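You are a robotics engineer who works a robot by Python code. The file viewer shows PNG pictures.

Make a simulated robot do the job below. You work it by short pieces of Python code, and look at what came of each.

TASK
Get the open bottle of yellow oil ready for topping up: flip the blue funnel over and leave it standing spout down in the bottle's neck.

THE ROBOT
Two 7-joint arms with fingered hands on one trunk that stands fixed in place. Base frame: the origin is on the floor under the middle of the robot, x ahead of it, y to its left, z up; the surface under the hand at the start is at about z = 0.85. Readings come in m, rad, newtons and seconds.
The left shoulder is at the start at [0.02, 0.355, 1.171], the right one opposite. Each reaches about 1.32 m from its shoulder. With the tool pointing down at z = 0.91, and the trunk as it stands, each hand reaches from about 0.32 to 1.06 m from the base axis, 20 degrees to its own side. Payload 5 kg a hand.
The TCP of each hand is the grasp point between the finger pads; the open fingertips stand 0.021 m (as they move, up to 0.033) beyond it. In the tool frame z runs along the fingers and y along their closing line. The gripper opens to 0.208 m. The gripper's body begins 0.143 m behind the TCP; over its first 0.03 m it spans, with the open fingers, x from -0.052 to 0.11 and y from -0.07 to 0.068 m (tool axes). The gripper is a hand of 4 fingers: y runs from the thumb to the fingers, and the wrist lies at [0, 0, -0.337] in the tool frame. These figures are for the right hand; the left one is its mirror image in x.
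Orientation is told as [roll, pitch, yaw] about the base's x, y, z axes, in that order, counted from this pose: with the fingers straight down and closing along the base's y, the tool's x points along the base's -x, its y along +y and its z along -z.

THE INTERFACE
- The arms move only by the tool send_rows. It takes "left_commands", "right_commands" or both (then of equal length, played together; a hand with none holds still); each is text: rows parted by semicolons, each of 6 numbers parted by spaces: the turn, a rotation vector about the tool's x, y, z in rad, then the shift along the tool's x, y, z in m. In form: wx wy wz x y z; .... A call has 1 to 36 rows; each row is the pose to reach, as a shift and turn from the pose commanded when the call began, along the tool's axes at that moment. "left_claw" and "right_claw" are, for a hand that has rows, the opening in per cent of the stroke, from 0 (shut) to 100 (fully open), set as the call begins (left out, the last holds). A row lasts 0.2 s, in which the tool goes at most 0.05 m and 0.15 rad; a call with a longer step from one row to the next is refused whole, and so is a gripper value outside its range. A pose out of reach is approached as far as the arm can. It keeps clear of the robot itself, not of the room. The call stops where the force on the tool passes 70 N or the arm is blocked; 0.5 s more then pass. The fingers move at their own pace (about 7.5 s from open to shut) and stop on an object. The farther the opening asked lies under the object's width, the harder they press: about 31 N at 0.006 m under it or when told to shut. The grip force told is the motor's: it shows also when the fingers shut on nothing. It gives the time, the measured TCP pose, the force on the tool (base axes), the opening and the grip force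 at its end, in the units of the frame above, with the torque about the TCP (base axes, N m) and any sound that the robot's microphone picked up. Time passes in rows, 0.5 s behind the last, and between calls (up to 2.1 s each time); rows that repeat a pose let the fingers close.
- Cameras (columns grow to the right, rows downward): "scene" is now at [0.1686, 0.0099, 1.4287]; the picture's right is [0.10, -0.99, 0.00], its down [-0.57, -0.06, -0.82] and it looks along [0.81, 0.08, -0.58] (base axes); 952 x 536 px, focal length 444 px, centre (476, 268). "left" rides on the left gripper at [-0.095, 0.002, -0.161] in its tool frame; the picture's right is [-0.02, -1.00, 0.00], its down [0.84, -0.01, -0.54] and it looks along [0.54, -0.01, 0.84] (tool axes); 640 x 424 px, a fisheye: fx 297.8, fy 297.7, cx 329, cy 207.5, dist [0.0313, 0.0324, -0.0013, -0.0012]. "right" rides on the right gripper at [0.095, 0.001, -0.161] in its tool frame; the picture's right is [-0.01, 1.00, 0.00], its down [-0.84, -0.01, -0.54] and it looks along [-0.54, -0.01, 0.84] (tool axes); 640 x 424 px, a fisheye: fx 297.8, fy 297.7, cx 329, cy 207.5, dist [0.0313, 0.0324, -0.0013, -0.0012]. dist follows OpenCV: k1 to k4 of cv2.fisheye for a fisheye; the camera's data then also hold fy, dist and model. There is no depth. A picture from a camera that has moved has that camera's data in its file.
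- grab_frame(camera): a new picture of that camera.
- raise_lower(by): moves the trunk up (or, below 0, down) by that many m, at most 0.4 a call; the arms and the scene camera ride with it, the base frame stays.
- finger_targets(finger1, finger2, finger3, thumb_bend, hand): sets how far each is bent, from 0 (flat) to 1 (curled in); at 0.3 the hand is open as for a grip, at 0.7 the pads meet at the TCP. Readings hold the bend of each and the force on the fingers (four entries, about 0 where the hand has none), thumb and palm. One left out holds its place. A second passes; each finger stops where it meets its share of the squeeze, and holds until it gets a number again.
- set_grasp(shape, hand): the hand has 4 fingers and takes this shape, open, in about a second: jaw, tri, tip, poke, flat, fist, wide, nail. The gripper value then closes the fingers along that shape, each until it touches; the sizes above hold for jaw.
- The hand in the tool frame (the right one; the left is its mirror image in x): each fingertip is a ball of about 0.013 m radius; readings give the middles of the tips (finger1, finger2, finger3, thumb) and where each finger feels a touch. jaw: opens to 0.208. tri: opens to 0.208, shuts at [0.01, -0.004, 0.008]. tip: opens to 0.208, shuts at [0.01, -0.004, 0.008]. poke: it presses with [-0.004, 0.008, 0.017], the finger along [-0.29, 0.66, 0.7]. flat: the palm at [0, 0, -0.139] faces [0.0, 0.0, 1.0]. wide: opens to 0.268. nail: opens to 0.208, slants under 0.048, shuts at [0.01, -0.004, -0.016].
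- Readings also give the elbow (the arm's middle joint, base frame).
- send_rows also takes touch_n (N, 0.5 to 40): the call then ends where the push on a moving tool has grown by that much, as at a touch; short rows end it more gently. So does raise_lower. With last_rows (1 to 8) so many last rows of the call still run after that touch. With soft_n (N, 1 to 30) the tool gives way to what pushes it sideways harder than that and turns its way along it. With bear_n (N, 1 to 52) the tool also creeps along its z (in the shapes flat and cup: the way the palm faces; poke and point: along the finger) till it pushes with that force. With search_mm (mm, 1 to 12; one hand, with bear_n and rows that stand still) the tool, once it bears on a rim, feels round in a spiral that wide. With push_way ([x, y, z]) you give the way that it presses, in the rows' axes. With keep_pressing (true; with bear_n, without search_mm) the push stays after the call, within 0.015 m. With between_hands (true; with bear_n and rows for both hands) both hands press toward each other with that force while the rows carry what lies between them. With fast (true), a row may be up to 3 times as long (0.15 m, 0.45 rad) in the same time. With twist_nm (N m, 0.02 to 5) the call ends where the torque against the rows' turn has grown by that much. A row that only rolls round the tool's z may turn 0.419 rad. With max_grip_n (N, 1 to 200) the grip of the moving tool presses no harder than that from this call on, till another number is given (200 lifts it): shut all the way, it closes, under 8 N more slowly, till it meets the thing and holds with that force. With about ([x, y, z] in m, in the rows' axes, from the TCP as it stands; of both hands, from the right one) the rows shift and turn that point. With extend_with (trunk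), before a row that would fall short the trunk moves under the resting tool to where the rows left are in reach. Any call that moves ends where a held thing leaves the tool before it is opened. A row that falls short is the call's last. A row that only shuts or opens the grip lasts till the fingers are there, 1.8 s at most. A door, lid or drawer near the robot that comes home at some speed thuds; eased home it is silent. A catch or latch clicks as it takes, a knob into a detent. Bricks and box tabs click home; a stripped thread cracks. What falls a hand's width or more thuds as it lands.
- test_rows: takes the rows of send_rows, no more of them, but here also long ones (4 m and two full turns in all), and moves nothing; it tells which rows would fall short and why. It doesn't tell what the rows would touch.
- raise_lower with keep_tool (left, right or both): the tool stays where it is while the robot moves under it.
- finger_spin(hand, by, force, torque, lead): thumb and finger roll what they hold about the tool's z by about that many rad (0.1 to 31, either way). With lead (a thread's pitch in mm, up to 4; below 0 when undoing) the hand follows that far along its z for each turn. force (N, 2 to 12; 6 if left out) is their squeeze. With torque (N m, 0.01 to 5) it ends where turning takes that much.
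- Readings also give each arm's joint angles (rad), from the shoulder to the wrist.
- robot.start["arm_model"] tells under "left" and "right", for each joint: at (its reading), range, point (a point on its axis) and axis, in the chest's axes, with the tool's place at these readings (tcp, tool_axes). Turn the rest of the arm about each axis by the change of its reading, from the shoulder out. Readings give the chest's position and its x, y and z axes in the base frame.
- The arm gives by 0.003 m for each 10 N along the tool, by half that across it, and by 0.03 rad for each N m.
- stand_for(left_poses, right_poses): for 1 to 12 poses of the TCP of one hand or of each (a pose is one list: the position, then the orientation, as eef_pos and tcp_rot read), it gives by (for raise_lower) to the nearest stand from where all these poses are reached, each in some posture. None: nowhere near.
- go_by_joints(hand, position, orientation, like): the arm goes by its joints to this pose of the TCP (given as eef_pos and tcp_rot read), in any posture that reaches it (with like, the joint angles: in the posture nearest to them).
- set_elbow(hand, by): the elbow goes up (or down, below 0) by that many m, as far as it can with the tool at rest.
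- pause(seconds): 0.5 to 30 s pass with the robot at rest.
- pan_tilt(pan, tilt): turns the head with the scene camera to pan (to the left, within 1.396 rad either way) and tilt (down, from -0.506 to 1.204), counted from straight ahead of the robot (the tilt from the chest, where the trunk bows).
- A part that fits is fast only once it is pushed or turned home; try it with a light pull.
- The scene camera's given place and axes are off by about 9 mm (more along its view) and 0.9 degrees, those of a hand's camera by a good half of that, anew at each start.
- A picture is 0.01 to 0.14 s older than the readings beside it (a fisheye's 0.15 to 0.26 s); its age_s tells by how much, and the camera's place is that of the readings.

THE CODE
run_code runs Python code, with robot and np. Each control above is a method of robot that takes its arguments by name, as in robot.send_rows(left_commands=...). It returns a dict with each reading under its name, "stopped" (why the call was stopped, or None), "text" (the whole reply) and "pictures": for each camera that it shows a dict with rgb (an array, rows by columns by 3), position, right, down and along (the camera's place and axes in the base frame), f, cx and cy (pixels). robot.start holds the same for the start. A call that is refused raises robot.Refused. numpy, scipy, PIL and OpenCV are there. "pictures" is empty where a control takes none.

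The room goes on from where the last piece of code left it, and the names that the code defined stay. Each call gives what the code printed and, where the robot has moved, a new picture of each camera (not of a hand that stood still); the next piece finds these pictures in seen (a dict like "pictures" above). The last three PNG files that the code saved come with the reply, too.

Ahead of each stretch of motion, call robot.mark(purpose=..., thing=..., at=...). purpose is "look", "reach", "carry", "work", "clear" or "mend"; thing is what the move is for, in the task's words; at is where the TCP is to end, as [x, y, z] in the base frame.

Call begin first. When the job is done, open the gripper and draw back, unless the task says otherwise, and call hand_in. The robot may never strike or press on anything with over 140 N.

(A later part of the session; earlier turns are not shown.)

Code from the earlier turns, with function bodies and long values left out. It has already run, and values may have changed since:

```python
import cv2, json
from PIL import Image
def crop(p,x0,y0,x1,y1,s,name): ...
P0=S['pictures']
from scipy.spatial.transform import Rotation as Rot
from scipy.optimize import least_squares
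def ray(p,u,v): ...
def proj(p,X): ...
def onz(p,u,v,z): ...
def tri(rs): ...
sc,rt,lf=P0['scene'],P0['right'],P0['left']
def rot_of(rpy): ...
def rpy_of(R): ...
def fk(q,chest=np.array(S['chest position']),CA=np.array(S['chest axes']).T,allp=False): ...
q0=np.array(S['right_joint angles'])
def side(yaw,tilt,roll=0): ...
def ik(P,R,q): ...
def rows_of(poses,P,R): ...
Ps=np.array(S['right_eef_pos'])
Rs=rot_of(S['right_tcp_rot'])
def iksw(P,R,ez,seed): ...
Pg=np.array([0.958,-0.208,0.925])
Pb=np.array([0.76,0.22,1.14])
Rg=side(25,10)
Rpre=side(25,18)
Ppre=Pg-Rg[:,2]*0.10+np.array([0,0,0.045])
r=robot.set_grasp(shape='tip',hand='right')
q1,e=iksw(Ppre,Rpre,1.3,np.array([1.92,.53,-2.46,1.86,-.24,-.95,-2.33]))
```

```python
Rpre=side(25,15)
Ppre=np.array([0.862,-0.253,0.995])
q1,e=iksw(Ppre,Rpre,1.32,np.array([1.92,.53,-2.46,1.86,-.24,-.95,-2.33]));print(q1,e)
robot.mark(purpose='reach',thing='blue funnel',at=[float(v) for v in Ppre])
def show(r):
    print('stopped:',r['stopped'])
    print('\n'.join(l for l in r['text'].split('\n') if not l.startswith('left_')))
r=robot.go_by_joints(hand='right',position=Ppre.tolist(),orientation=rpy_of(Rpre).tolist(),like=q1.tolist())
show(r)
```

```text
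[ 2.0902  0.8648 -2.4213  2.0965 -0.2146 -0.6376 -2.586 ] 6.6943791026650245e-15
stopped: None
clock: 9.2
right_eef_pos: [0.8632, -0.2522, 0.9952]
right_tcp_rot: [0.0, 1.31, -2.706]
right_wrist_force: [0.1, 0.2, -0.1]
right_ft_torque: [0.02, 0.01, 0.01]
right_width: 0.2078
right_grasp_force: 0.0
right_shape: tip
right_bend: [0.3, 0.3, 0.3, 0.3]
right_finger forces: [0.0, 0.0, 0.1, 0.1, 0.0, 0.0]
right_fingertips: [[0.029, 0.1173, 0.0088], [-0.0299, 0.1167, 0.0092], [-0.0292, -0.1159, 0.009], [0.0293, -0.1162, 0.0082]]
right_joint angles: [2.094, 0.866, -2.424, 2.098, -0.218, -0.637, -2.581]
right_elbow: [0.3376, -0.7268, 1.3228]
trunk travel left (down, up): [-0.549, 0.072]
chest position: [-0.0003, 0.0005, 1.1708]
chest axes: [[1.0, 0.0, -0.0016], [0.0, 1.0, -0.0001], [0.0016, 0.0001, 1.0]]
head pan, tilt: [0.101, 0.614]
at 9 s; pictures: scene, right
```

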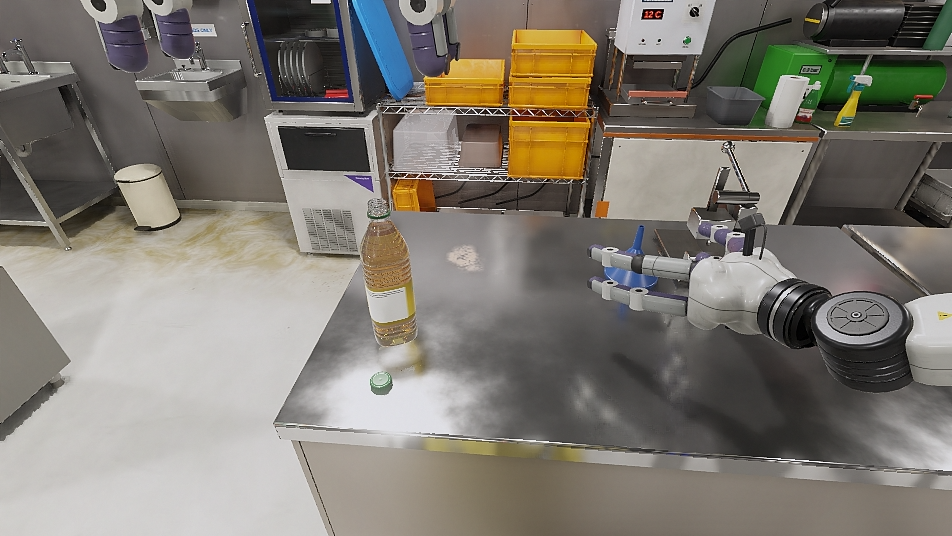

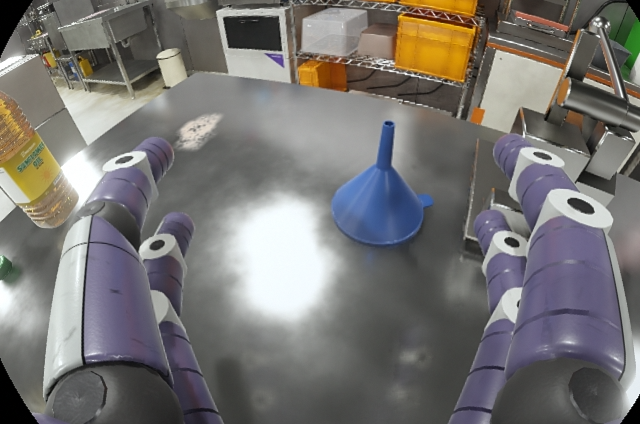

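```python
P1=dict(seen); r1=r
print({a:b for a,b in P1['right'].items() if a!='rgb'})
print({a:b for a,b in P1['scene'].items() if a!='rgb'})
crop(P1['right'],320,110,450,255,7,'a.png')
a=np.vstack([P0['scene']['rgb'][130:320,570:790],P1['scene']['rgb'][130:320,570:790]])
Image.fromarray(cv2.resize(a,None,fx=4,fy=4,interpolation=cv2.INTER_CUBIC)).save('b.png')
crop(P1['scene'],590,210,680,300,10,'c.png')
```

```text
{'position': array([ 0.7443, -0.31  ,  1.129 ]), 'right': array([ 0.4192, -0.9078, -0.0145]), 'down': array([-0.6739, -0.3004, -0.6749]), 'along': array([ 0.6083,  0.2927, -0.7377]), 'f': 297.8, 'cx': 329.0, 'cy': 207.5, 'fy': 297.7, 'dist': array([ 0.0313,  0.0324, -0.0013, -0.0012]), 'model': 'fisheye', 'age_s': 0.197}
{'position': array([0.1686, 0.01  , 1.4281]), 'right': array([ 0.1004, -0.9949,  0.0001]), 'down': array([-0.5733, -0.0579, -0.8173]), 'along': array([ 0.8132,  0.082 , -0.5762]), 'f': 444.1, 'cx': 476.0, 'cy': 268.0, 'age_s': 0.019}
at 9 s; pictures: a.png, b.png, c.png
```

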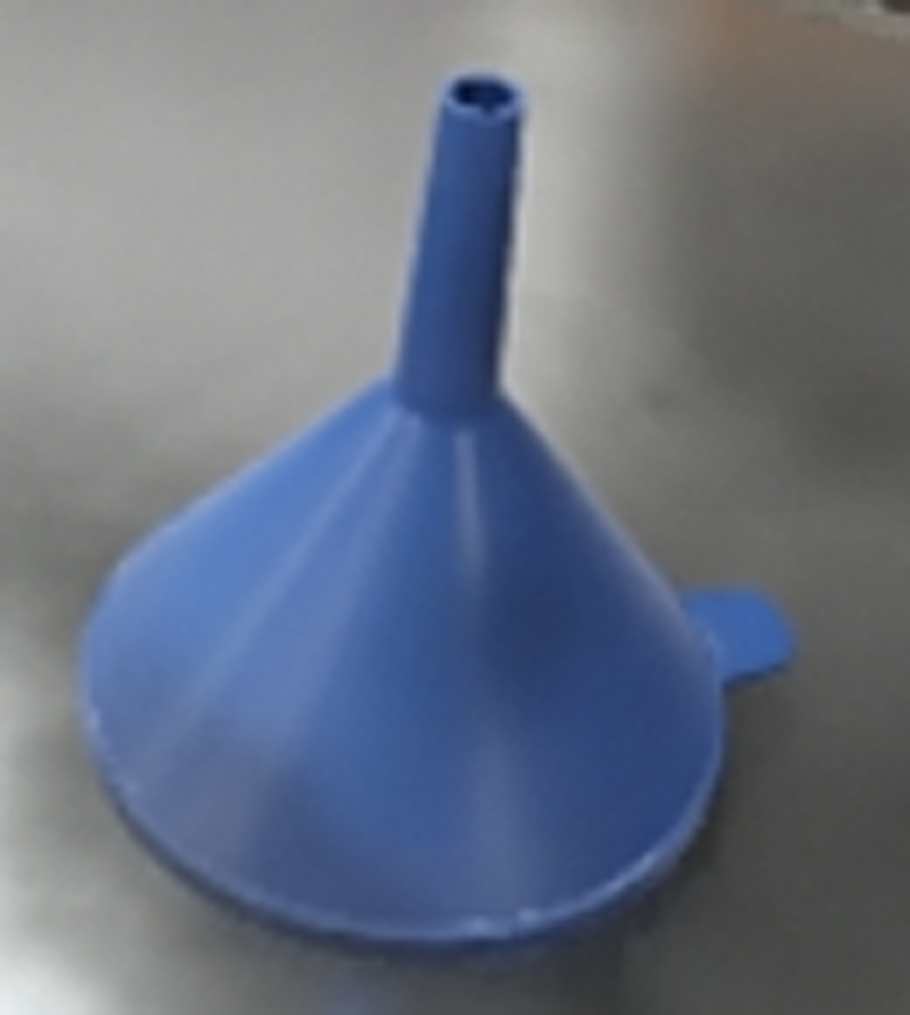

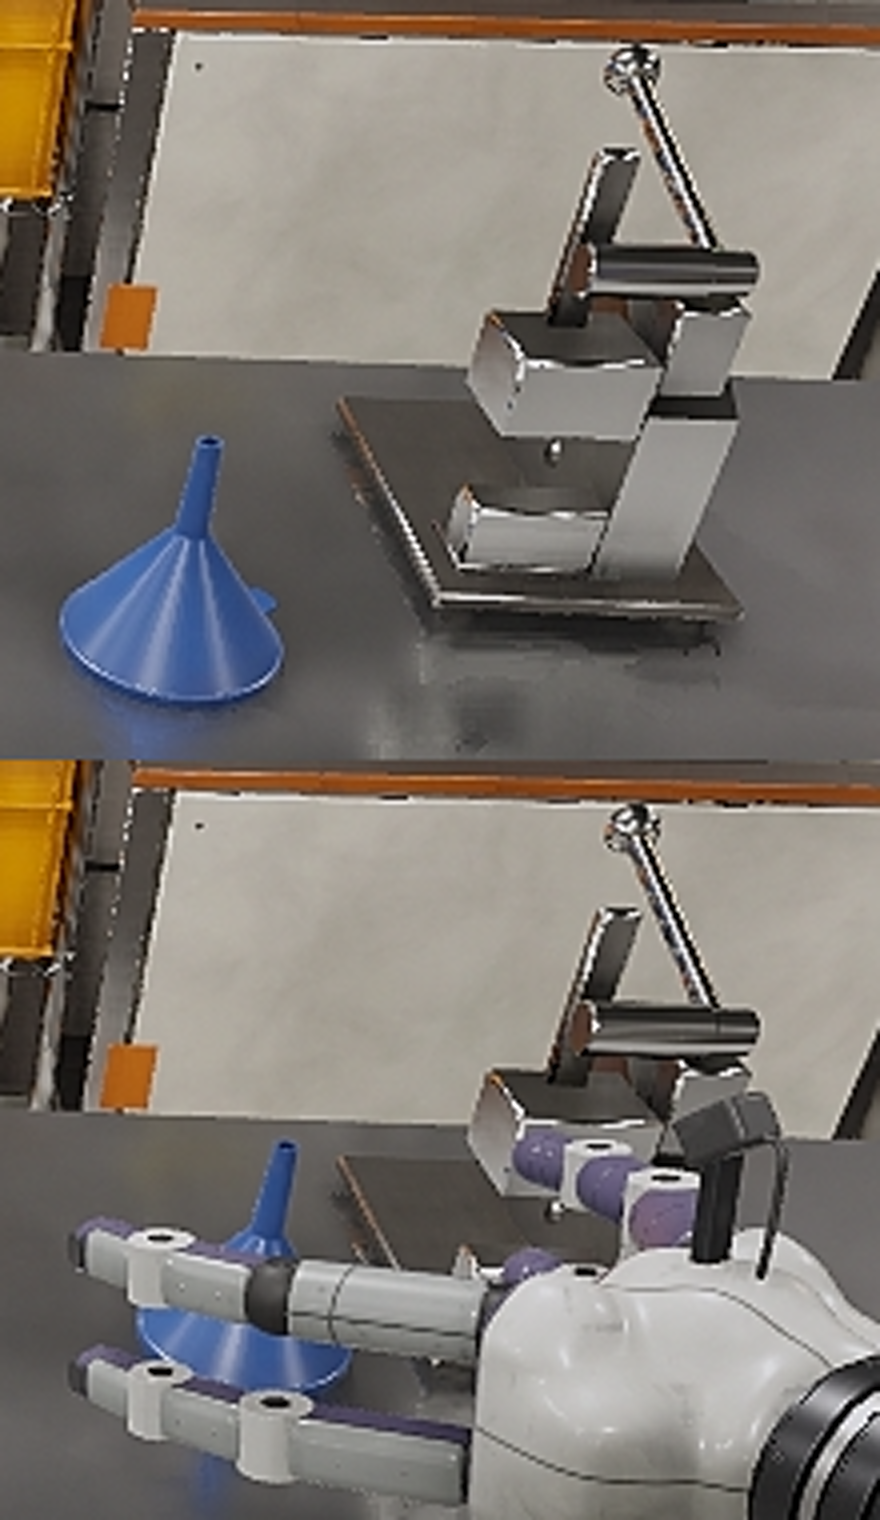

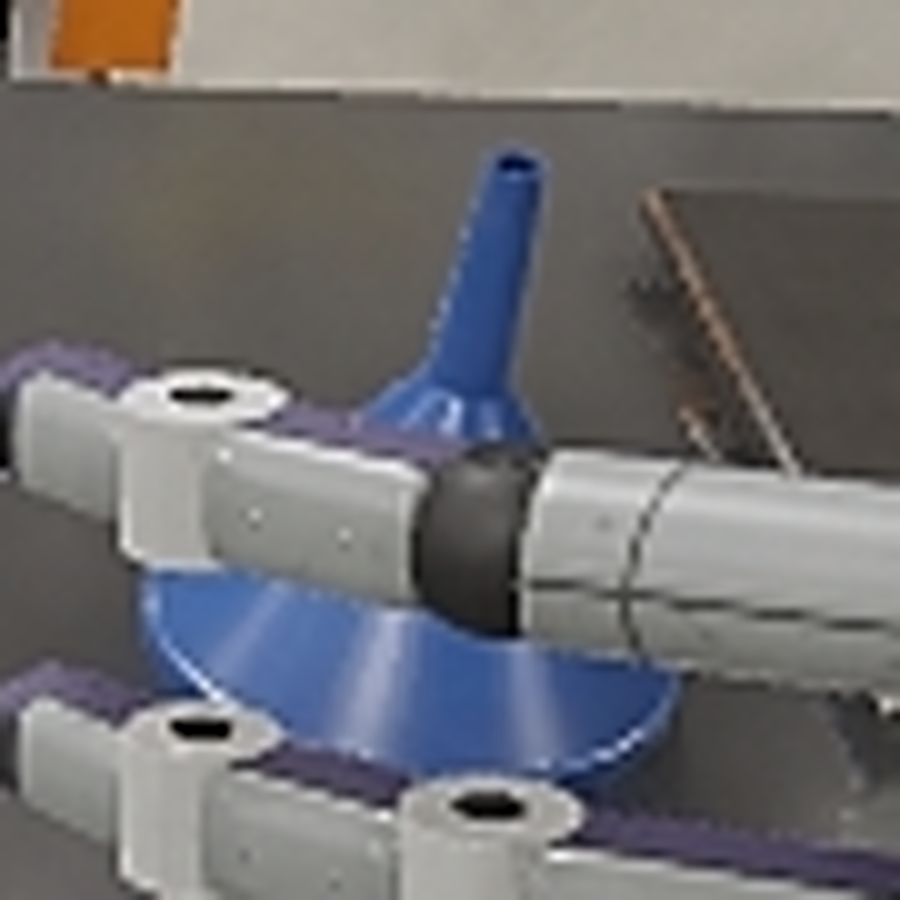

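```python
sc1,rt1=P1['scene'],P1['right']
print('tip',tri([ray(sc1,590+515/10-.5,210+163/10-.5),ray(rt1,320+483/7-.5,110+95/7-.5)]))
print('junc',tri([ray(sc1,590+467/10-.5,210+380/10-.5),ray(rt1,320+447/7-.5,110+392/7-.5)]))
def pose(r): return np.array(r['right_eef_pos']),rot_of(r['right_tcp_rot'])
def overlay(p,pts,box,s,name,circ=None):
    x0,y0,x1,y1=box
    im=cv2.resize(p['rgb'][y0:y1,x0:x1],None,fx=s,fy=s,interpolation=cv2.INTER_CUBIC).copy()
    for u,v in proj(p,pts):
        cv2.circle(im,(int((u-x0+.5)*s),int((v-y0+.5)*s)),1,(255,0,0),-1)
    if name: Image.fromarray(im).save(name)
    return im
def ballpts(p,C,rad=0.013,n=40):
    d=C-p['position'];d/=np.linalg.norm(d);a=np.cross(d,[0.1,0.2,1]);a/=np.linalg.norm(a);b=np.cross(d,a)
    t=np.linspace(0,2*np.pi,n,endpoint=False)
    return np.vstack([C+rad*(np.outer(np.cos(t),a)+np.outer(np.sin(t),b)),C])
Pp,Rp=pose(r1)
tips=Pp+np.array(r1['right_fingertips'])@Rp.T
print(tips)
bp=np.vstack([ballpts(rt1,t) for t in tips])
Image.fromarray(np.hstack([overlay(rt1,bp,(115,125,205,260),7,None),overlay(rt1,bp,(460,125,550,260),7,None)])).save('a.png')
overlay(sc1,np.vstack([ballpts(sc1,t) for t in tips]),(575,205,730,305),8,'b.png')
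crop(rt1,0,0,640,424,2.4,'c.png')
```

```text
tip (array([ 1.0112, -0.2524,  0.9655]), [np.float64(0.0013426786012811335), np.float64(0.0013426786012815726)])
junc (array([ 1.0094, -0.2533,  0.9111]), [np.float64(9.888781458419916e-05), np.float64(9.888781458466761e-05)])
[[ 0.9272 -0.3518  1.021 ]
 [ 0.9135 -0.3575  0.9639]
 [ 0.8154 -0.1466  0.9647]
 [ 0.8282 -0.1403  1.0214]]
at 9 s; pictures: a.png, b.png, c.png
```

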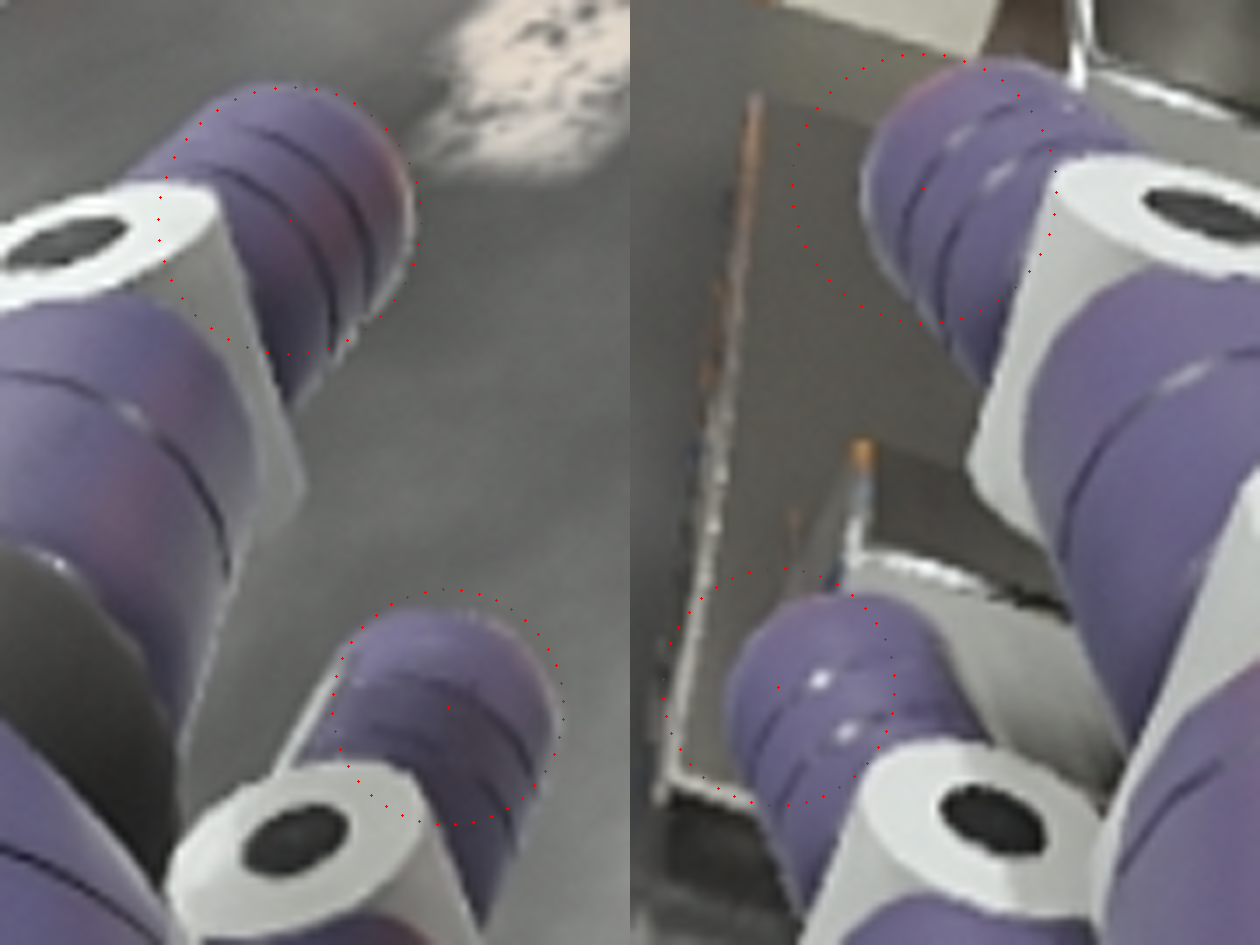

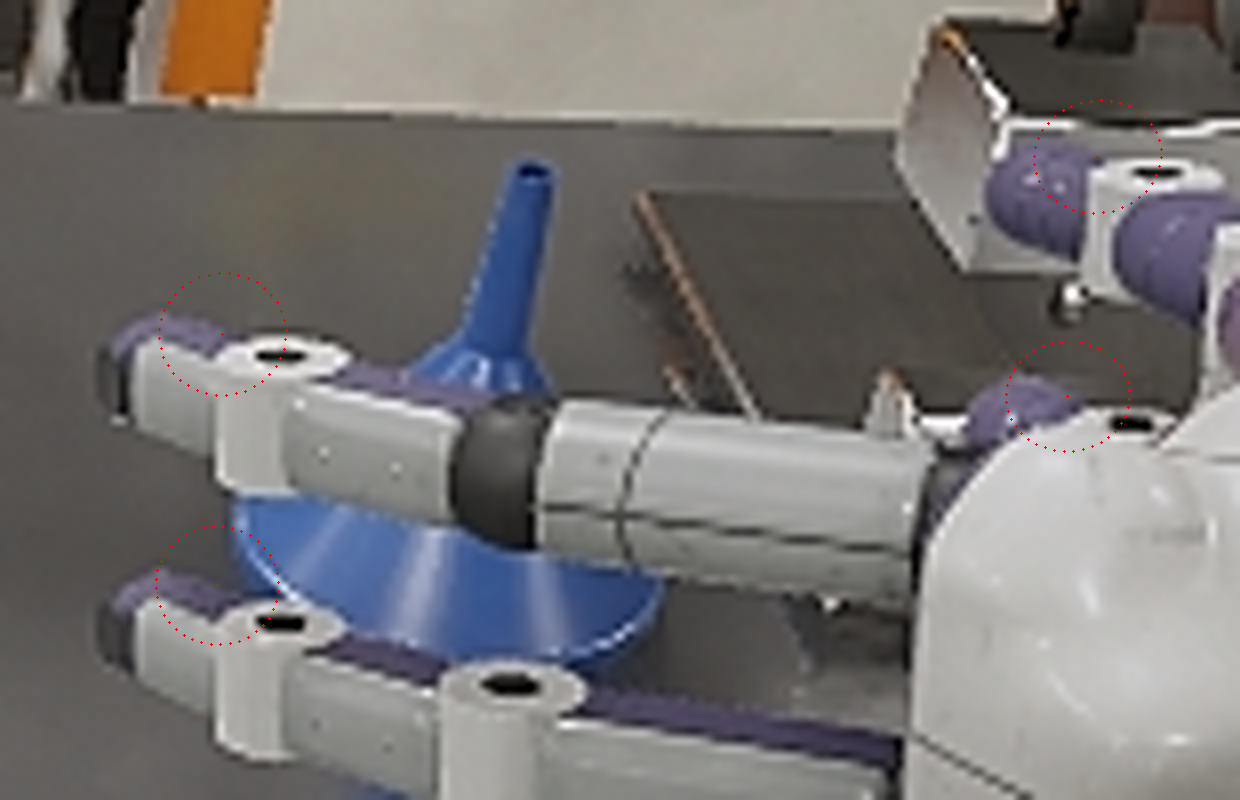

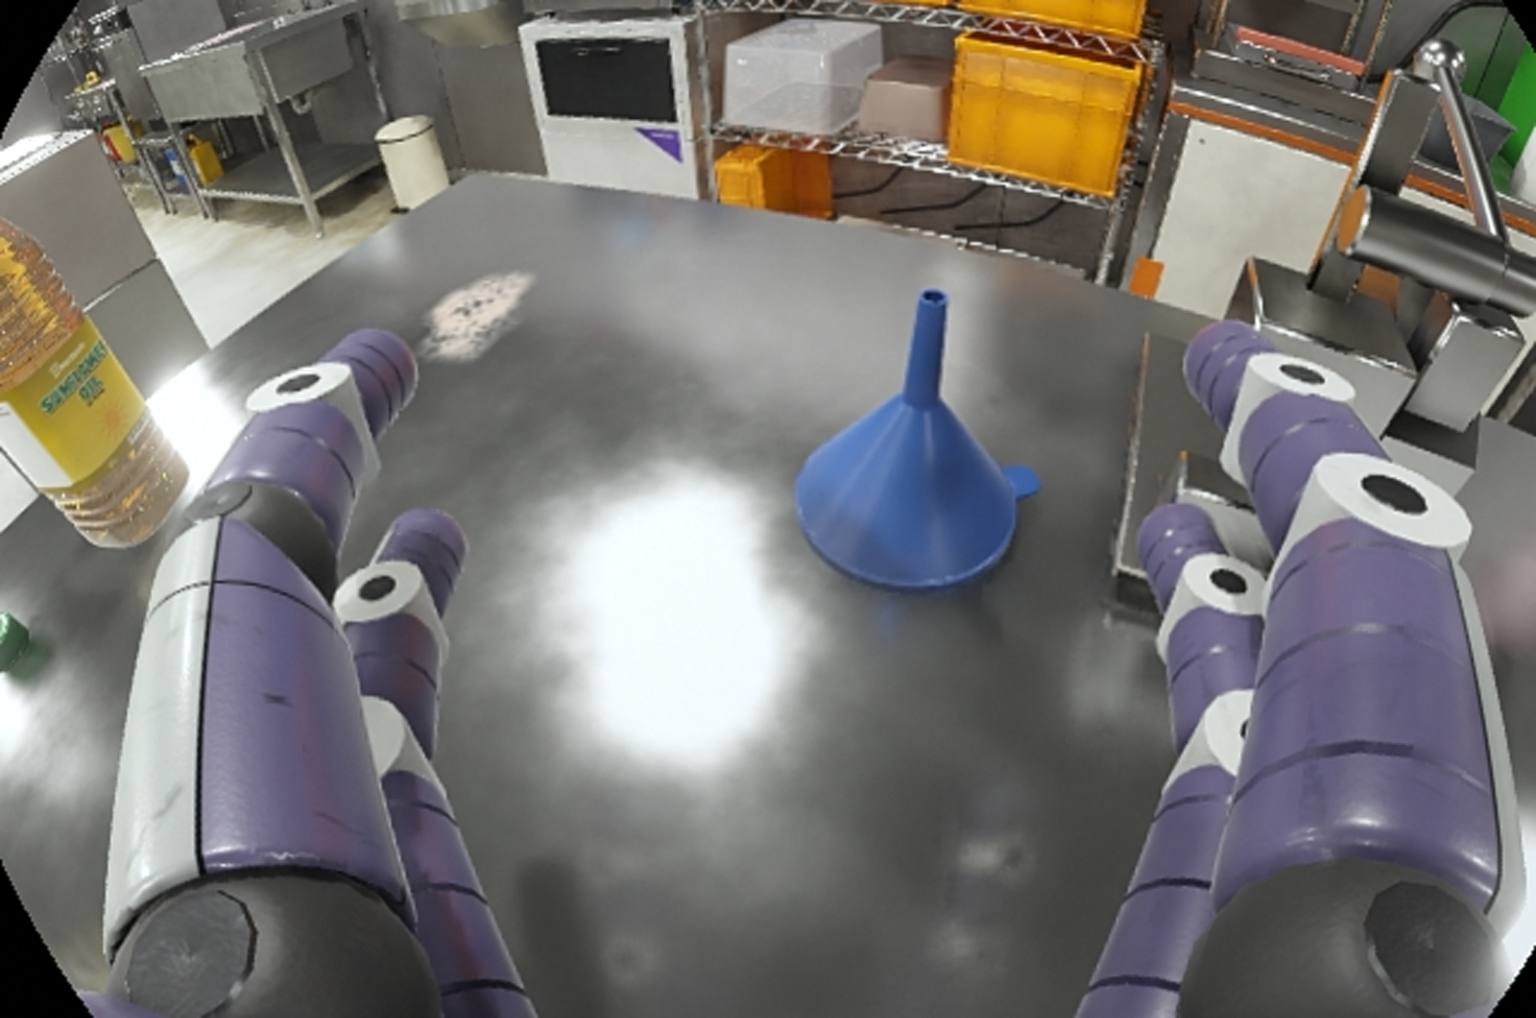

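```python
def tiles(items,name,h=14,s=10,cols=5):
    ims=[]
    for p,u,v in items:
        u,v=int(u),int(v)
        im=np.pad(p['rgb'],((h,h),(h,h),(0,0)))[v:v+2*h+1,u:u+2*h+1]
        im=cv2.resize(im,None,fx=s,fy=s,interpolation=cv2.INTER_CUBIC).copy()
        c=int((h+.5)*s)
        cv2.drawMarker(im,(c,c),(255,0,0),cv2.MARKER_CROSS,10,1)
        cv2.putText(im,f'{u},{v}',(3,14),0,0.5,(255,0,0),1)
        ims.append(np.pad(im,((0,10),(0,10),(0,0))))
    while len(ims)%cols: ims.append(ims[0]*0)
    Image.fromarray(np.vstack([np.hstack(ims[i:i+cols]) for i in range(0,len(ims),cols)])).save(name)
tiles([(sc,728,147),(sc,619,146),(sc,608,201),(sc,655,229),(sc,679,279),
       (rt1,599,26),(rt1,500,58),(rt1,484,109),(rt1,477,139),(rt1,465,236),
       (rt,275,321),(rt,310,372),(rt,310,336),(rt,317,268),(rt,315,214)],'a.png')
tiles([(sc,373,192),(sc,344,175),(sc,279,127),(sc,274,425),(sc,509,177),
       (rt1,284,68),(rt1,264,53),(rt1,223,16),(lf,251,72),(rt1,395,68),
       (sc,466,257),(rt1,200,131),(rt,463,225),(rt,567,81),(rt,391,349)],'b.png')
crop(rt,180,190,500,424,4,'c.png')
```

```text
at 9 s; pictures: a.png, b.png, c.png
```

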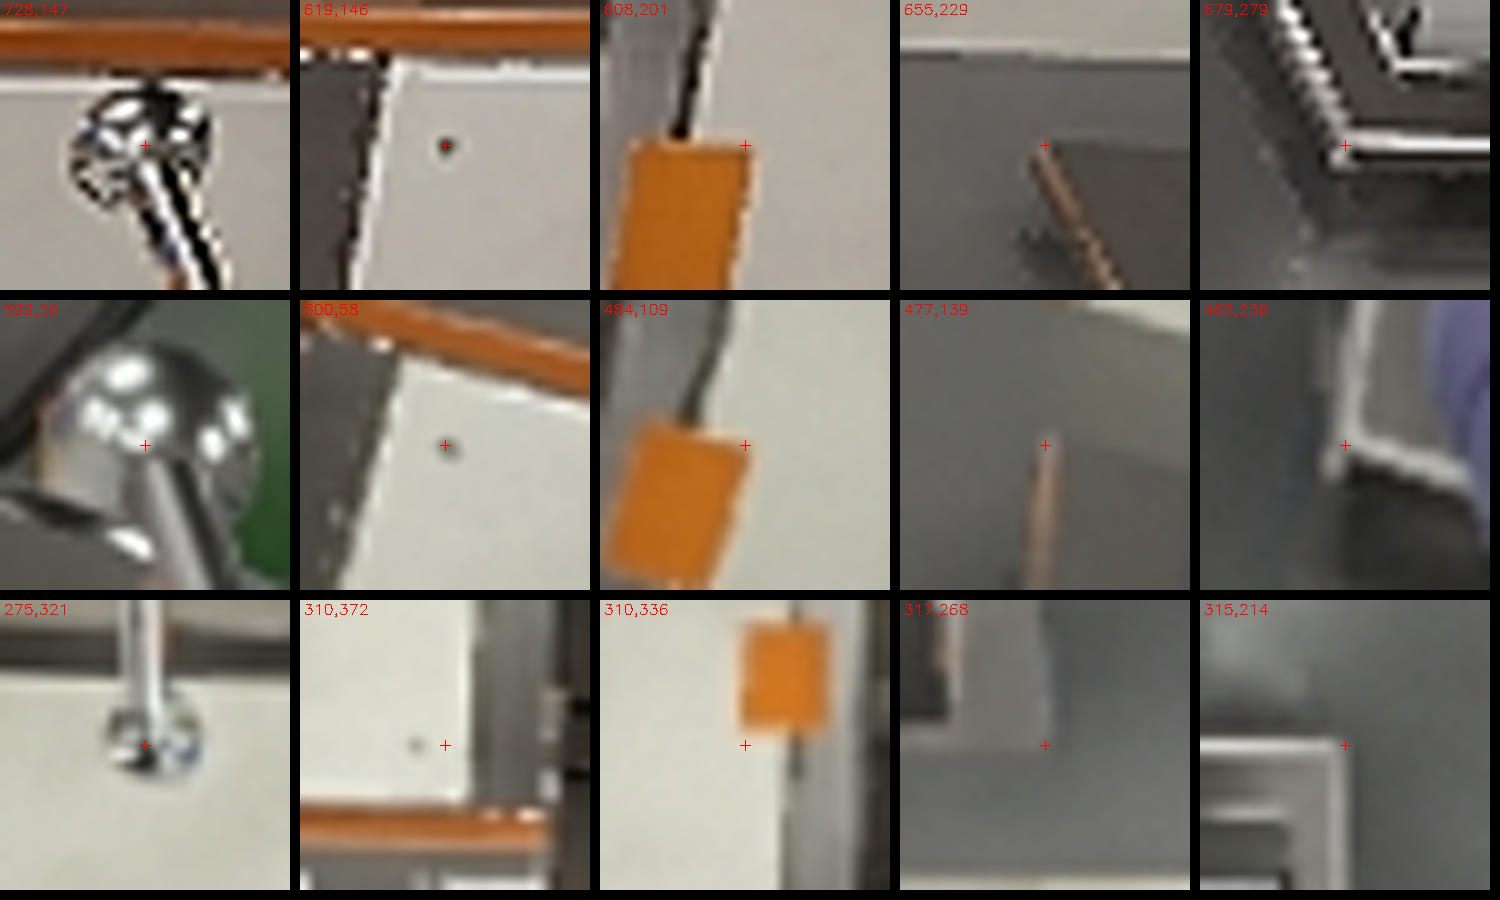

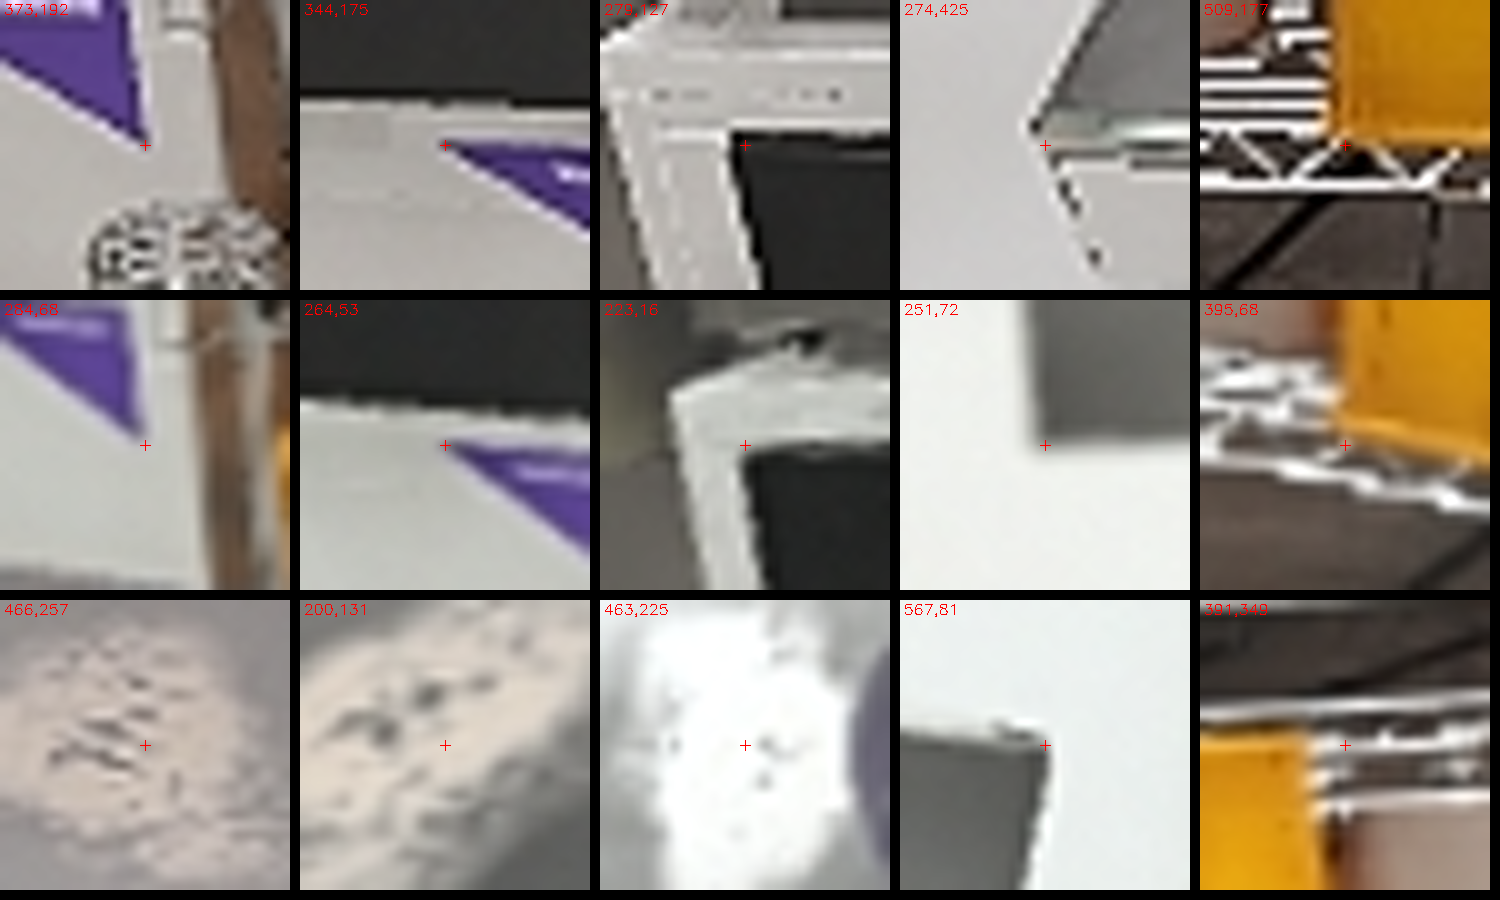

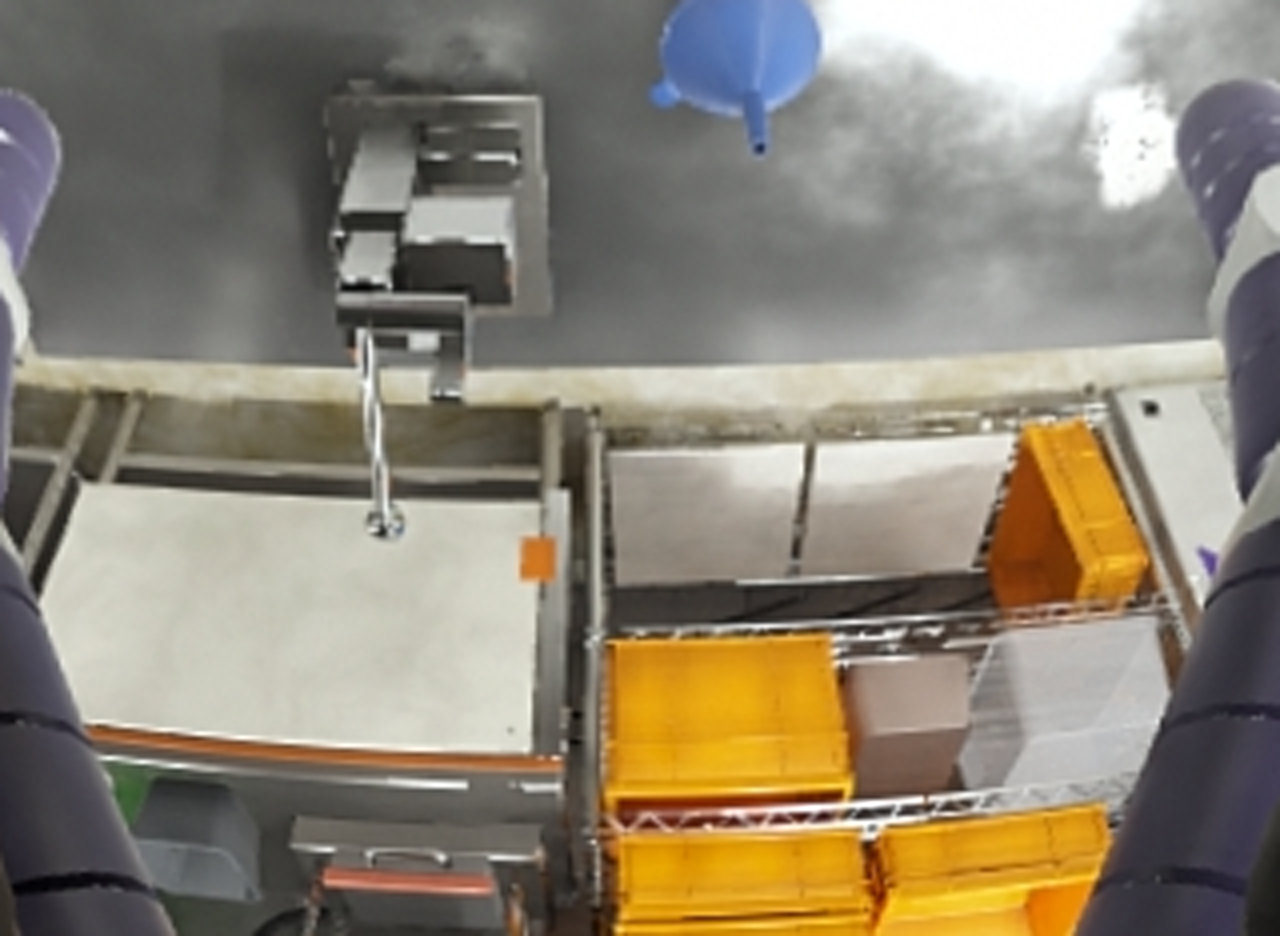

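```python
V={'sc':(sc,0),'rt':(rt,1),'lf':(lf,2),'sc1':(sc1,0),'rt1':(rt1,1)}
OBS={
'ball':{'sc':(727.7,147.3),'rt1':(599.8,25.6),'rt':(275.8,320.2)},
'dot':{'sc':(619.1,146.0),'rt1':(500.3,58.2),'rt':(307.1,372.0)},
'tag':{'sc':(609.0,201.1),'rt1':(484.8,109.3),'rt':(309.6,334.5)},
'pfl':{'sc':(654.7,228.9),'rt1':(477.5,138.5),'rt':(317.4,268.4)},
'pnl':{'sc':(678.7,278.4),'rt1':(465.3,235.6),'rt':(314.3,214.1)},
'tri1':{'sc':(373.2,192.3),'rt1':(283.6,67.8),'rt':(479,326)},
'tri2':{'sc':(343.4,174.6),'rt1':(264,52.8)},
'win':{'sc':(277.4,125.6),'rt1':(222.6,17.0)},
'corner':{'sc':(272.7,423),'lf':(249.8,72),'rt':(567.3,81)},
'crate':{'sc':(507.3,176.5),'rt1':(394,66.5),'rt':(387.2,347.8)},
'cap':{'sc':(380.6,379.3),'rt':(524.7,106.1),'lf':(312.9,33.6)},
'tip0':{'sc':(621.9,239.9),'rt':(369.4,226.5)},
'tip1':{'sc1':(641.0,225.8),'rt1':(388.5,123.1)},
}
# known points (fingertip balls)
KN=[('rt1',tips[3],(115+283/7-.5,125+214/7-.5),1.5),('rt1',tips[2],(115+442/7-.5,125+722/7-.5),1.5),
    ('rt1',tips[0],(460+(992-630)/7-.5,125+190/7-.5),1.5),('rt1',tips[1],(460+(840-630)/7-.5,125+707/7-.5),1.5),
    ('sc1',tips[0],(575+1047/8-.5,205+193/8-.5),1),('sc1',tips[1],(575+1025/8-.5,205+430/8-.5),1),
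    ('sc1',tips[3],(575+163/8-.5,205+374/8-.5),1.2),('sc1',tips[2],(575+162/8-.5,205+626/8-.5),1.2)]
def corr(p,c):
    A=np.stack([p['right'],p['down'],p['along']],1)
    U,_,Vt=np.linalg.svd(A);A=U@Vt
    B=A@Rot.from_rotvec(c[3:]).as_matrix()
    q=dict(p);q['position']=p['position']+A@c[:3];q['right'],q['down'],q['along']=B.T
    return q
def BA(verbose=True):
    names=list(OBS)
    X0=[tri([ray(V[v][0],*uv) for v,uv in OBS[n].items()])[0] for n in names]
    sig=np.array([[.005,.005,.008,.009,.009,.009],[.003,.003,.004,.005,.005,.005],[.003,.003,.004,.005,.005,.005]])
    vs=list(V); nv=len(vs)
    def f(x):
        C=x[:18].reshape(3,6);E=x[18:18+6*nv].reshape(nv,6);X=x[18+6*nv:].reshape(-1,3)
        cams={v:corr(V[v][0],C[V[v][1]]+E[i]) for i,v in enumerate(vs)}
        res=[]
        for n,P in zip(names,X):
            for v,uv in OBS[n].items(): res+=list((proj(cams[v],P)[0]-uv)/0.5)
        for v,P,uv,s in KN: res+=list((proj(cams[v],P)[0]-uv)/s)
        return np.concatenate([res,(C/sig).ravel(),(E/np.array([.0005]*3+[.001]*3)).ravel()])
    s=least_squares(f,np.concatenate([np.zeros(18+6*nv),np.ravel(X0)]),x_scale=0.01,loss='soft_l1',f_scale=2)
    C=s.x[:18].reshape(3,6);X=dict(zip(names,s.x[18+6*nv:].reshape(-1,3)))
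    if verbose:
        print(C);print(np.round(s.fun[:-6*nv],1))
        for n in names: print(n,X[n])
    return C,X
C,X=BA()
```

```text
[[ 0.004   0.0038 -0.0004  0.0148  0.008   0.0044]
 [-0.0016 -0.0019  0.0065 -0.002  -0.0062 -0.0022]
 [ 0.0054 -0.0024 -0.0044  0.0067  0.0064  0.0051]]
[ 0.4 -0.6 -0.2  0.2  0.2 -0.2  0.1  0.3  0.1 -0.1  0.3  0.3 -0.   0.   0.1 -0.   0.  -0.  -0.3  0.4  0.4 -0.3  0.2 -0.2  0.1 -0.1 -0.3 -0.  -0.6
  0.1 -0.1 -0.7 -0.3  0.7 -0.6 -0.1  0.  -0.4 -0.1  0.5 -0.1  0.5  0.1 -0.7  0.6  0.3 -0.4  0.1  0.8  0.2  0.1 -0.3 -0.3  0.4 -0.1  0.1 -0.9 -0.1
 -0.3 -0.4  0.9 -0.4  0.2  0.2  0.3  0.2  0.1  5.5  0.1 -0.9 -0.1  0.9  0.5  0.1 -0.   0.6 -0.5 -0.  -0.8 -0.9 -1.3 -0.7  1.  -1.   0.8 -1.1  0.8
  0.8 -0.   1.6  0.9  0.5 -0.5 -0.6  1.6 -0.4 -1.2 -0.4  1.8 -0.8 -1.1  1.3  1.3  1. ]
ball [ 1.1835 -0.4657  1.0913]
dot [ 2.2395 -0.4727  0.7322]
tag [ 2.2308 -0.4711  0.4564]
pfl [ 1.2007 -0.3602  0.8671]
pnl [ 0.9869 -0.362   0.8646]
tri1 [2.2803 0.7454 0.4311]
tri2 [2.3015 0.9002 0.5148]
win [2.2824 1.1867 0.7664]
corner [0.5667 0.3556 0.8423]
crate [2.262  0.0389 0.5542]
cap [0.6504 0.2076 0.8627]
tip0 [ 0.9536 -0.2156  0.9728]
tip1 [ 0.9788 -0.2545  0.9853]
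at 9 s; pictures: none, as the robot has not moved
```

```python
ra=robot.grab_frame(camera='right');rb=robot.grab_frame(camera='scene')
rt2=ra['pictures']['right'];sc2=rb['pictures']['scene']
print(ra['text'])
crop(rt2,320,110,450,255,7,'a.png')
crop(sc2,590,210,680,300,10,'c.png')
print(rt2['position'],rt1['position'])
```

```text
taken
[ 0.7443 -0.31    1.129 ] [ 0.7443 -0.31    1.129 ]
at 9 s; pictures: a.png, c.png
```

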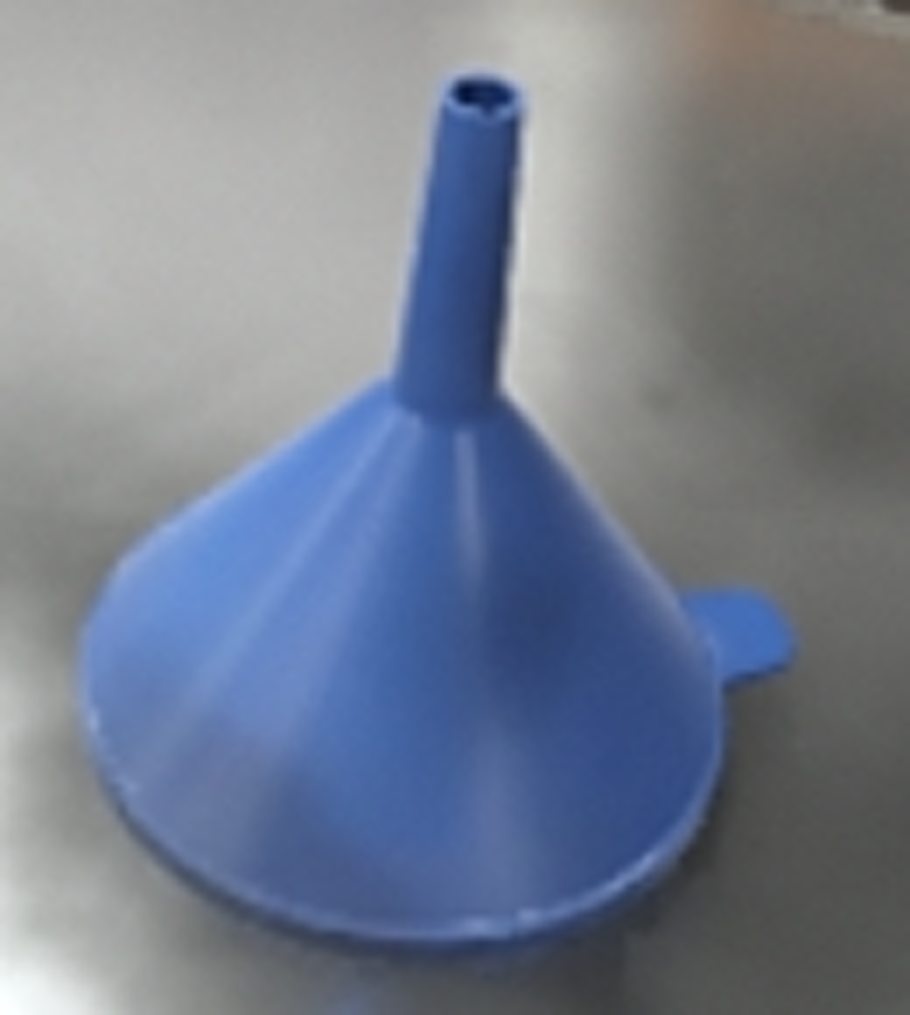

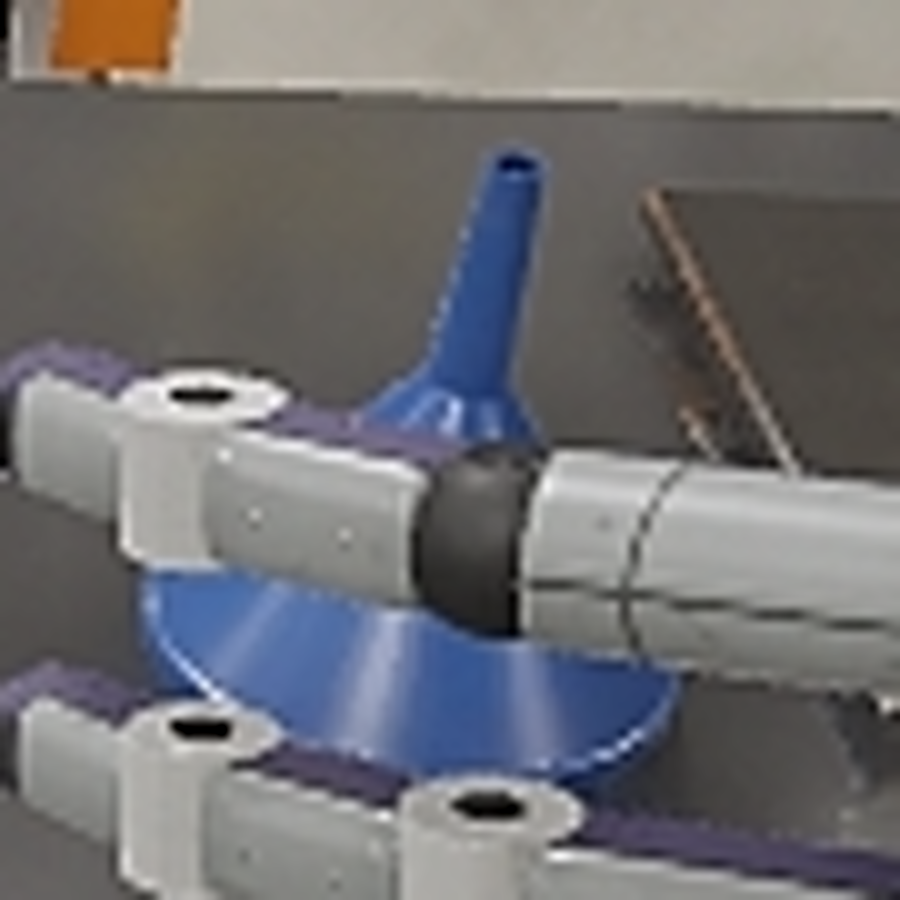

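```python
from scipy.spatial import ConvexHull
def contour(p,box,thr=None,s=6,n=120,keep=None):
    x0,y0,x1,y1=box
    im=cv2.resize(p['rgb'][y0:y1,x0:x1].astype(np.float32),None,fx=s,fy=s,interpolation=cv2.INTER_CUBIC)
    b=im[...,2]-im[...,0]
    g=im[...,1]-im[...,0]
    m0=(b>45)&(g>12)
    t=thr or np.median(b[m0])/2
    m=((b>t)&(g>5)).astype(np.uint8)
    cs,_=cv2.findContours(m,cv2.RETR_EXTERNAL,cv2.CHAIN_APPROX_NONE)
    cs=[c for c in cs if cv2.contourArea(c)>40*s*s]
    c=np.vstack([c[:,0] for c in cs]).astype(float)
    c=(c+.5)/s-.5+[x0,y0]
    if keep: c=c[keep(c[:,0],c[:,1])]
    return c[np.linspace(0,len(c)-1,n).astype(int)]
T=np.linspace(0,2*np.pi,48,endpoint=False)
def circ(c,r,A=np.eye(3)): return c+r*(np.outer(np.cos(T),A[:,0])+np.outer(np.sin(T),A[:,1]))
def fcircles(base,sh,A=np.eye(3)):
    R,h1,rj,hj,rt_,H=sh
    return [circ(base+A[:,2]*h,r,A) for r,h in((R,0),(R,h1),(rj,hj),(rt_,H))]
def sdist(cam,base,sh,pts,A=np.eye(3)):
    cs=[proj(cam,c) for c in fcircles(base,sh,A)]
    d=[]
    for g in (np.vstack(cs[:3]),np.vstack(cs[2:])):
        eq=ConvexHull(g).equations
        d.append((pts@eq[:,:2].T+eq[:,2]).max(1))
    return np.minimum(*d)
SIL=[('sc',0,contour(sc,(575,230,650,310),n=50,keep=lambda u,v:(v<299)&~((u>631)&(v<286)&(v>274)))),
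     ('rt',0,contour(rt,(335,175,395,235),n=50,keep=lambda u,v:~((u<351)&(v>208)))),
     ('sc1',1,contour(sc1,(595,215,665,295),n=20,keep=lambda u,v:(v<249)|((v>269)&(v<276)&(u<608))|((u>651)&(v>279)&(v<285)))),
     ('rt1',1,contour(rt1,(320,110,450,250),n=100,keep=lambda u,v:~((u>415)&(v<210))))]
def showpts(p,pts,box,s,model=None):
    x0,y0,x1,y1=box
    im=cv2.resize(p['rgb'][y0:y1,x0:x1],None,fx=s,fy=s,interpolation=cv2.INTER_CUBIC).copy()
    for u,v in pts: cv2.circle(im,(int((u-x0+.5)*s),int((v-y0+.5)*s)),2,(0,255,0),-1)
    if model is not None:
        for u,v in proj(p,model): cv2.circle(im,(int((u-x0+.5)*s),int((v-y0+.5)*s)),1,(255,0,0),-1)
    return im
def BA2(es=(.0007,.002),verbose=True):
    names=list(OBS)
    X0=[tri([ray(V[v][0],*uv) for v,uv in OBS[n].items()])[0] for n in names]
    sig=np.array([[.005,.005,.008,.009,.009,.009],[.003,.003,.004,.005,.005,.005],[.003,.003,.004,.005,.005,.005]])
    vs=list(V); nv=len(vs)
    F0=[0.955,-0.212,1.005,-0.253,0.847,0.058,0.007,0.008,0.072,0.0055,0.122]
    def f(x):
        C=x[:18].reshape(3,6);E=x[18:18+6*nv].reshape(nv,6);X=x[18+6*nv:-11].reshape(-1,3);F=x[-11:]
        cams={v:corr(V[v][0],C[V[v][1]]+E[i]) for i,v in enumerate(vs)}
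        res=[]
        for n,P in zip(names,X):
            if n in('tip0','tip1'):
                k=int(n[3]);res+=list(P-np.array([F[2*k],F[2*k+1],F[4]+F[10]]));P=np.array([F[2*k],F[2*k+1],F[4]+F[10]])
            for v,uv in OBS[n].items(): res+=list((proj(cams[v],P)[0]-uv)/0.5)
        for v,P,uv,s in KN: res+=list((proj(cams[v],P)[0]-uv)/s)
        f.n=len(res)
        for v,k,pts in SIL: res+=list(sdist(cams[v],np.array([F[2*k],F[2*k+1],F[4]]),F[5:],pts)/1.0)
        f.cams=cams
        return np.concatenate([res,(C/sig).ravel(),(E/np.array([es[0]]*3+[es[1]]*3)).ravel()])
    s=least_squares(f,np.concatenate([np.zeros(18+6*nv),np.ravel(X0),F0]),x_scale=0.01,loss='soft_l1',f_scale=2,max_nfev=60)
    f(s.x)
    C=s.x[:18].reshape(3,6);X=dict(zip(names,s.x[18+6*nv:-11].reshape(-1,3)));F=s.x[-11:]
    if verbose:
        print(C);print(np.round(s.fun[:f.n],1));print('E',np.round(s.fun[-6*nv:].reshape(-1,6),1))
        for n in names: print(n,X[n])
        print('F',F,'cost',s.cost)
    return C,X,F,f.cams
C,X,F,cams=BA2()
m=lambda k:np.vstack(fcircles(np.array([F[2*k],F[2*k+1],F[4]]),F[5:]))
Image.fromarray(showpts(cams['rt1'],SIL[3][2],(320,110,450,255),7,m(1))).save('a.png')
Image.fromarray(np.hstack([showpts(cams['sc'],SIL[0][2],(575,230,650,310),7,m(0)),showpts(cams['sc1'],SIL[2][2],(595,215,665,295),7,m(1)),showpts(cams['rt'],SIL[1][2],(335,165,395,245),7,m(0))])).save('b.png')
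```

```text
[[ 0.0089 -0.0007  0.0017  0.0104  0.0039  0.006 ]
 [-0.0005 -0.0021  0.0045 -0.0011 -0.0067 -0.0011]
 [ 0.0085 -0.0013 -0.0033  0.0036  0.0092  0.0059]]
[-0.2 -0.  -0.1 -0.1 -0.4 -0.2  0.1  0.1  0.2  0.1  0.4  0.2 -0.  -0.2  0.2  0.2  0.2 -0.  -0.2  0.7  0.2 -0.6 -0.2 -0.3  0.4 -0.1 -0.7  0.  -1.1
  0.4 -0.1 -0.6 -0.5  0.7 -0.6  0.1  0.  -0.4 -0.1  0.4 -0.1  0.5  0.1 -0.8  0.5  0.2 -0.5  0.2  0.4  0.2  0.2 -0.4 -0.4  0.5 -0.2  0.2 -1.3 -0.2
 -0.6 -0.4  1.2 -0.4 -0.  -0.   0.   0.1  0.6  0.5 -1.   0.   0.   0.  -0.9  2.6 -0.5 -1.   0.2  1.5  0.7  0.2 -2.   1.  -2.1 -0.   1.2 -2.   0.7
 -1.6  1.8 -1.4  1.6 -1.5]
E [[ 0.4 -0.2 -0.1  1.6  1.8  0.2]
 [ 0.  -0.2  0.   0.3 -0.1  0.1]
 [ 0.4 -0.1 -0.1  0.3  0.6  0.4]
 [-0.2  0.1  0.1 -1.2 -1.6 -0. ]
 [-0.1  0.1  0.2 -0.4 -0.3 -0.2]]
ball [ 1.1797 -0.4663  1.093 ]
dot [ 2.2256 -0.4729  0.7363]
tag [ 2.2168 -0.471   0.4626]
pfl [ 1.1933 -0.3606  0.8726]
pnl [ 0.9808 -0.3619  0.8716]
tri1 [2.2652 0.7351 0.4397]
tri2 [2.2879 0.889  0.5224]
win [2.2688 1.1723 0.7726]
corner [0.5645 0.3464 0.8541]
crate [2.2465 0.0345 0.561 ]
cap [0.647  0.2009 0.8735]
tip0 [ 0.9446 -0.2161  0.9805]
tip1 [ 0.9886 -0.2532  0.9805]
F [ 0.9446 -0.2161  0.9886 -0.2532  0.8628  0.0562  0.001   0.0075  0.0663  0.0054  0.1177] cost 59.3311923002288
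at 9 s; pictures: a.png, b.png
```

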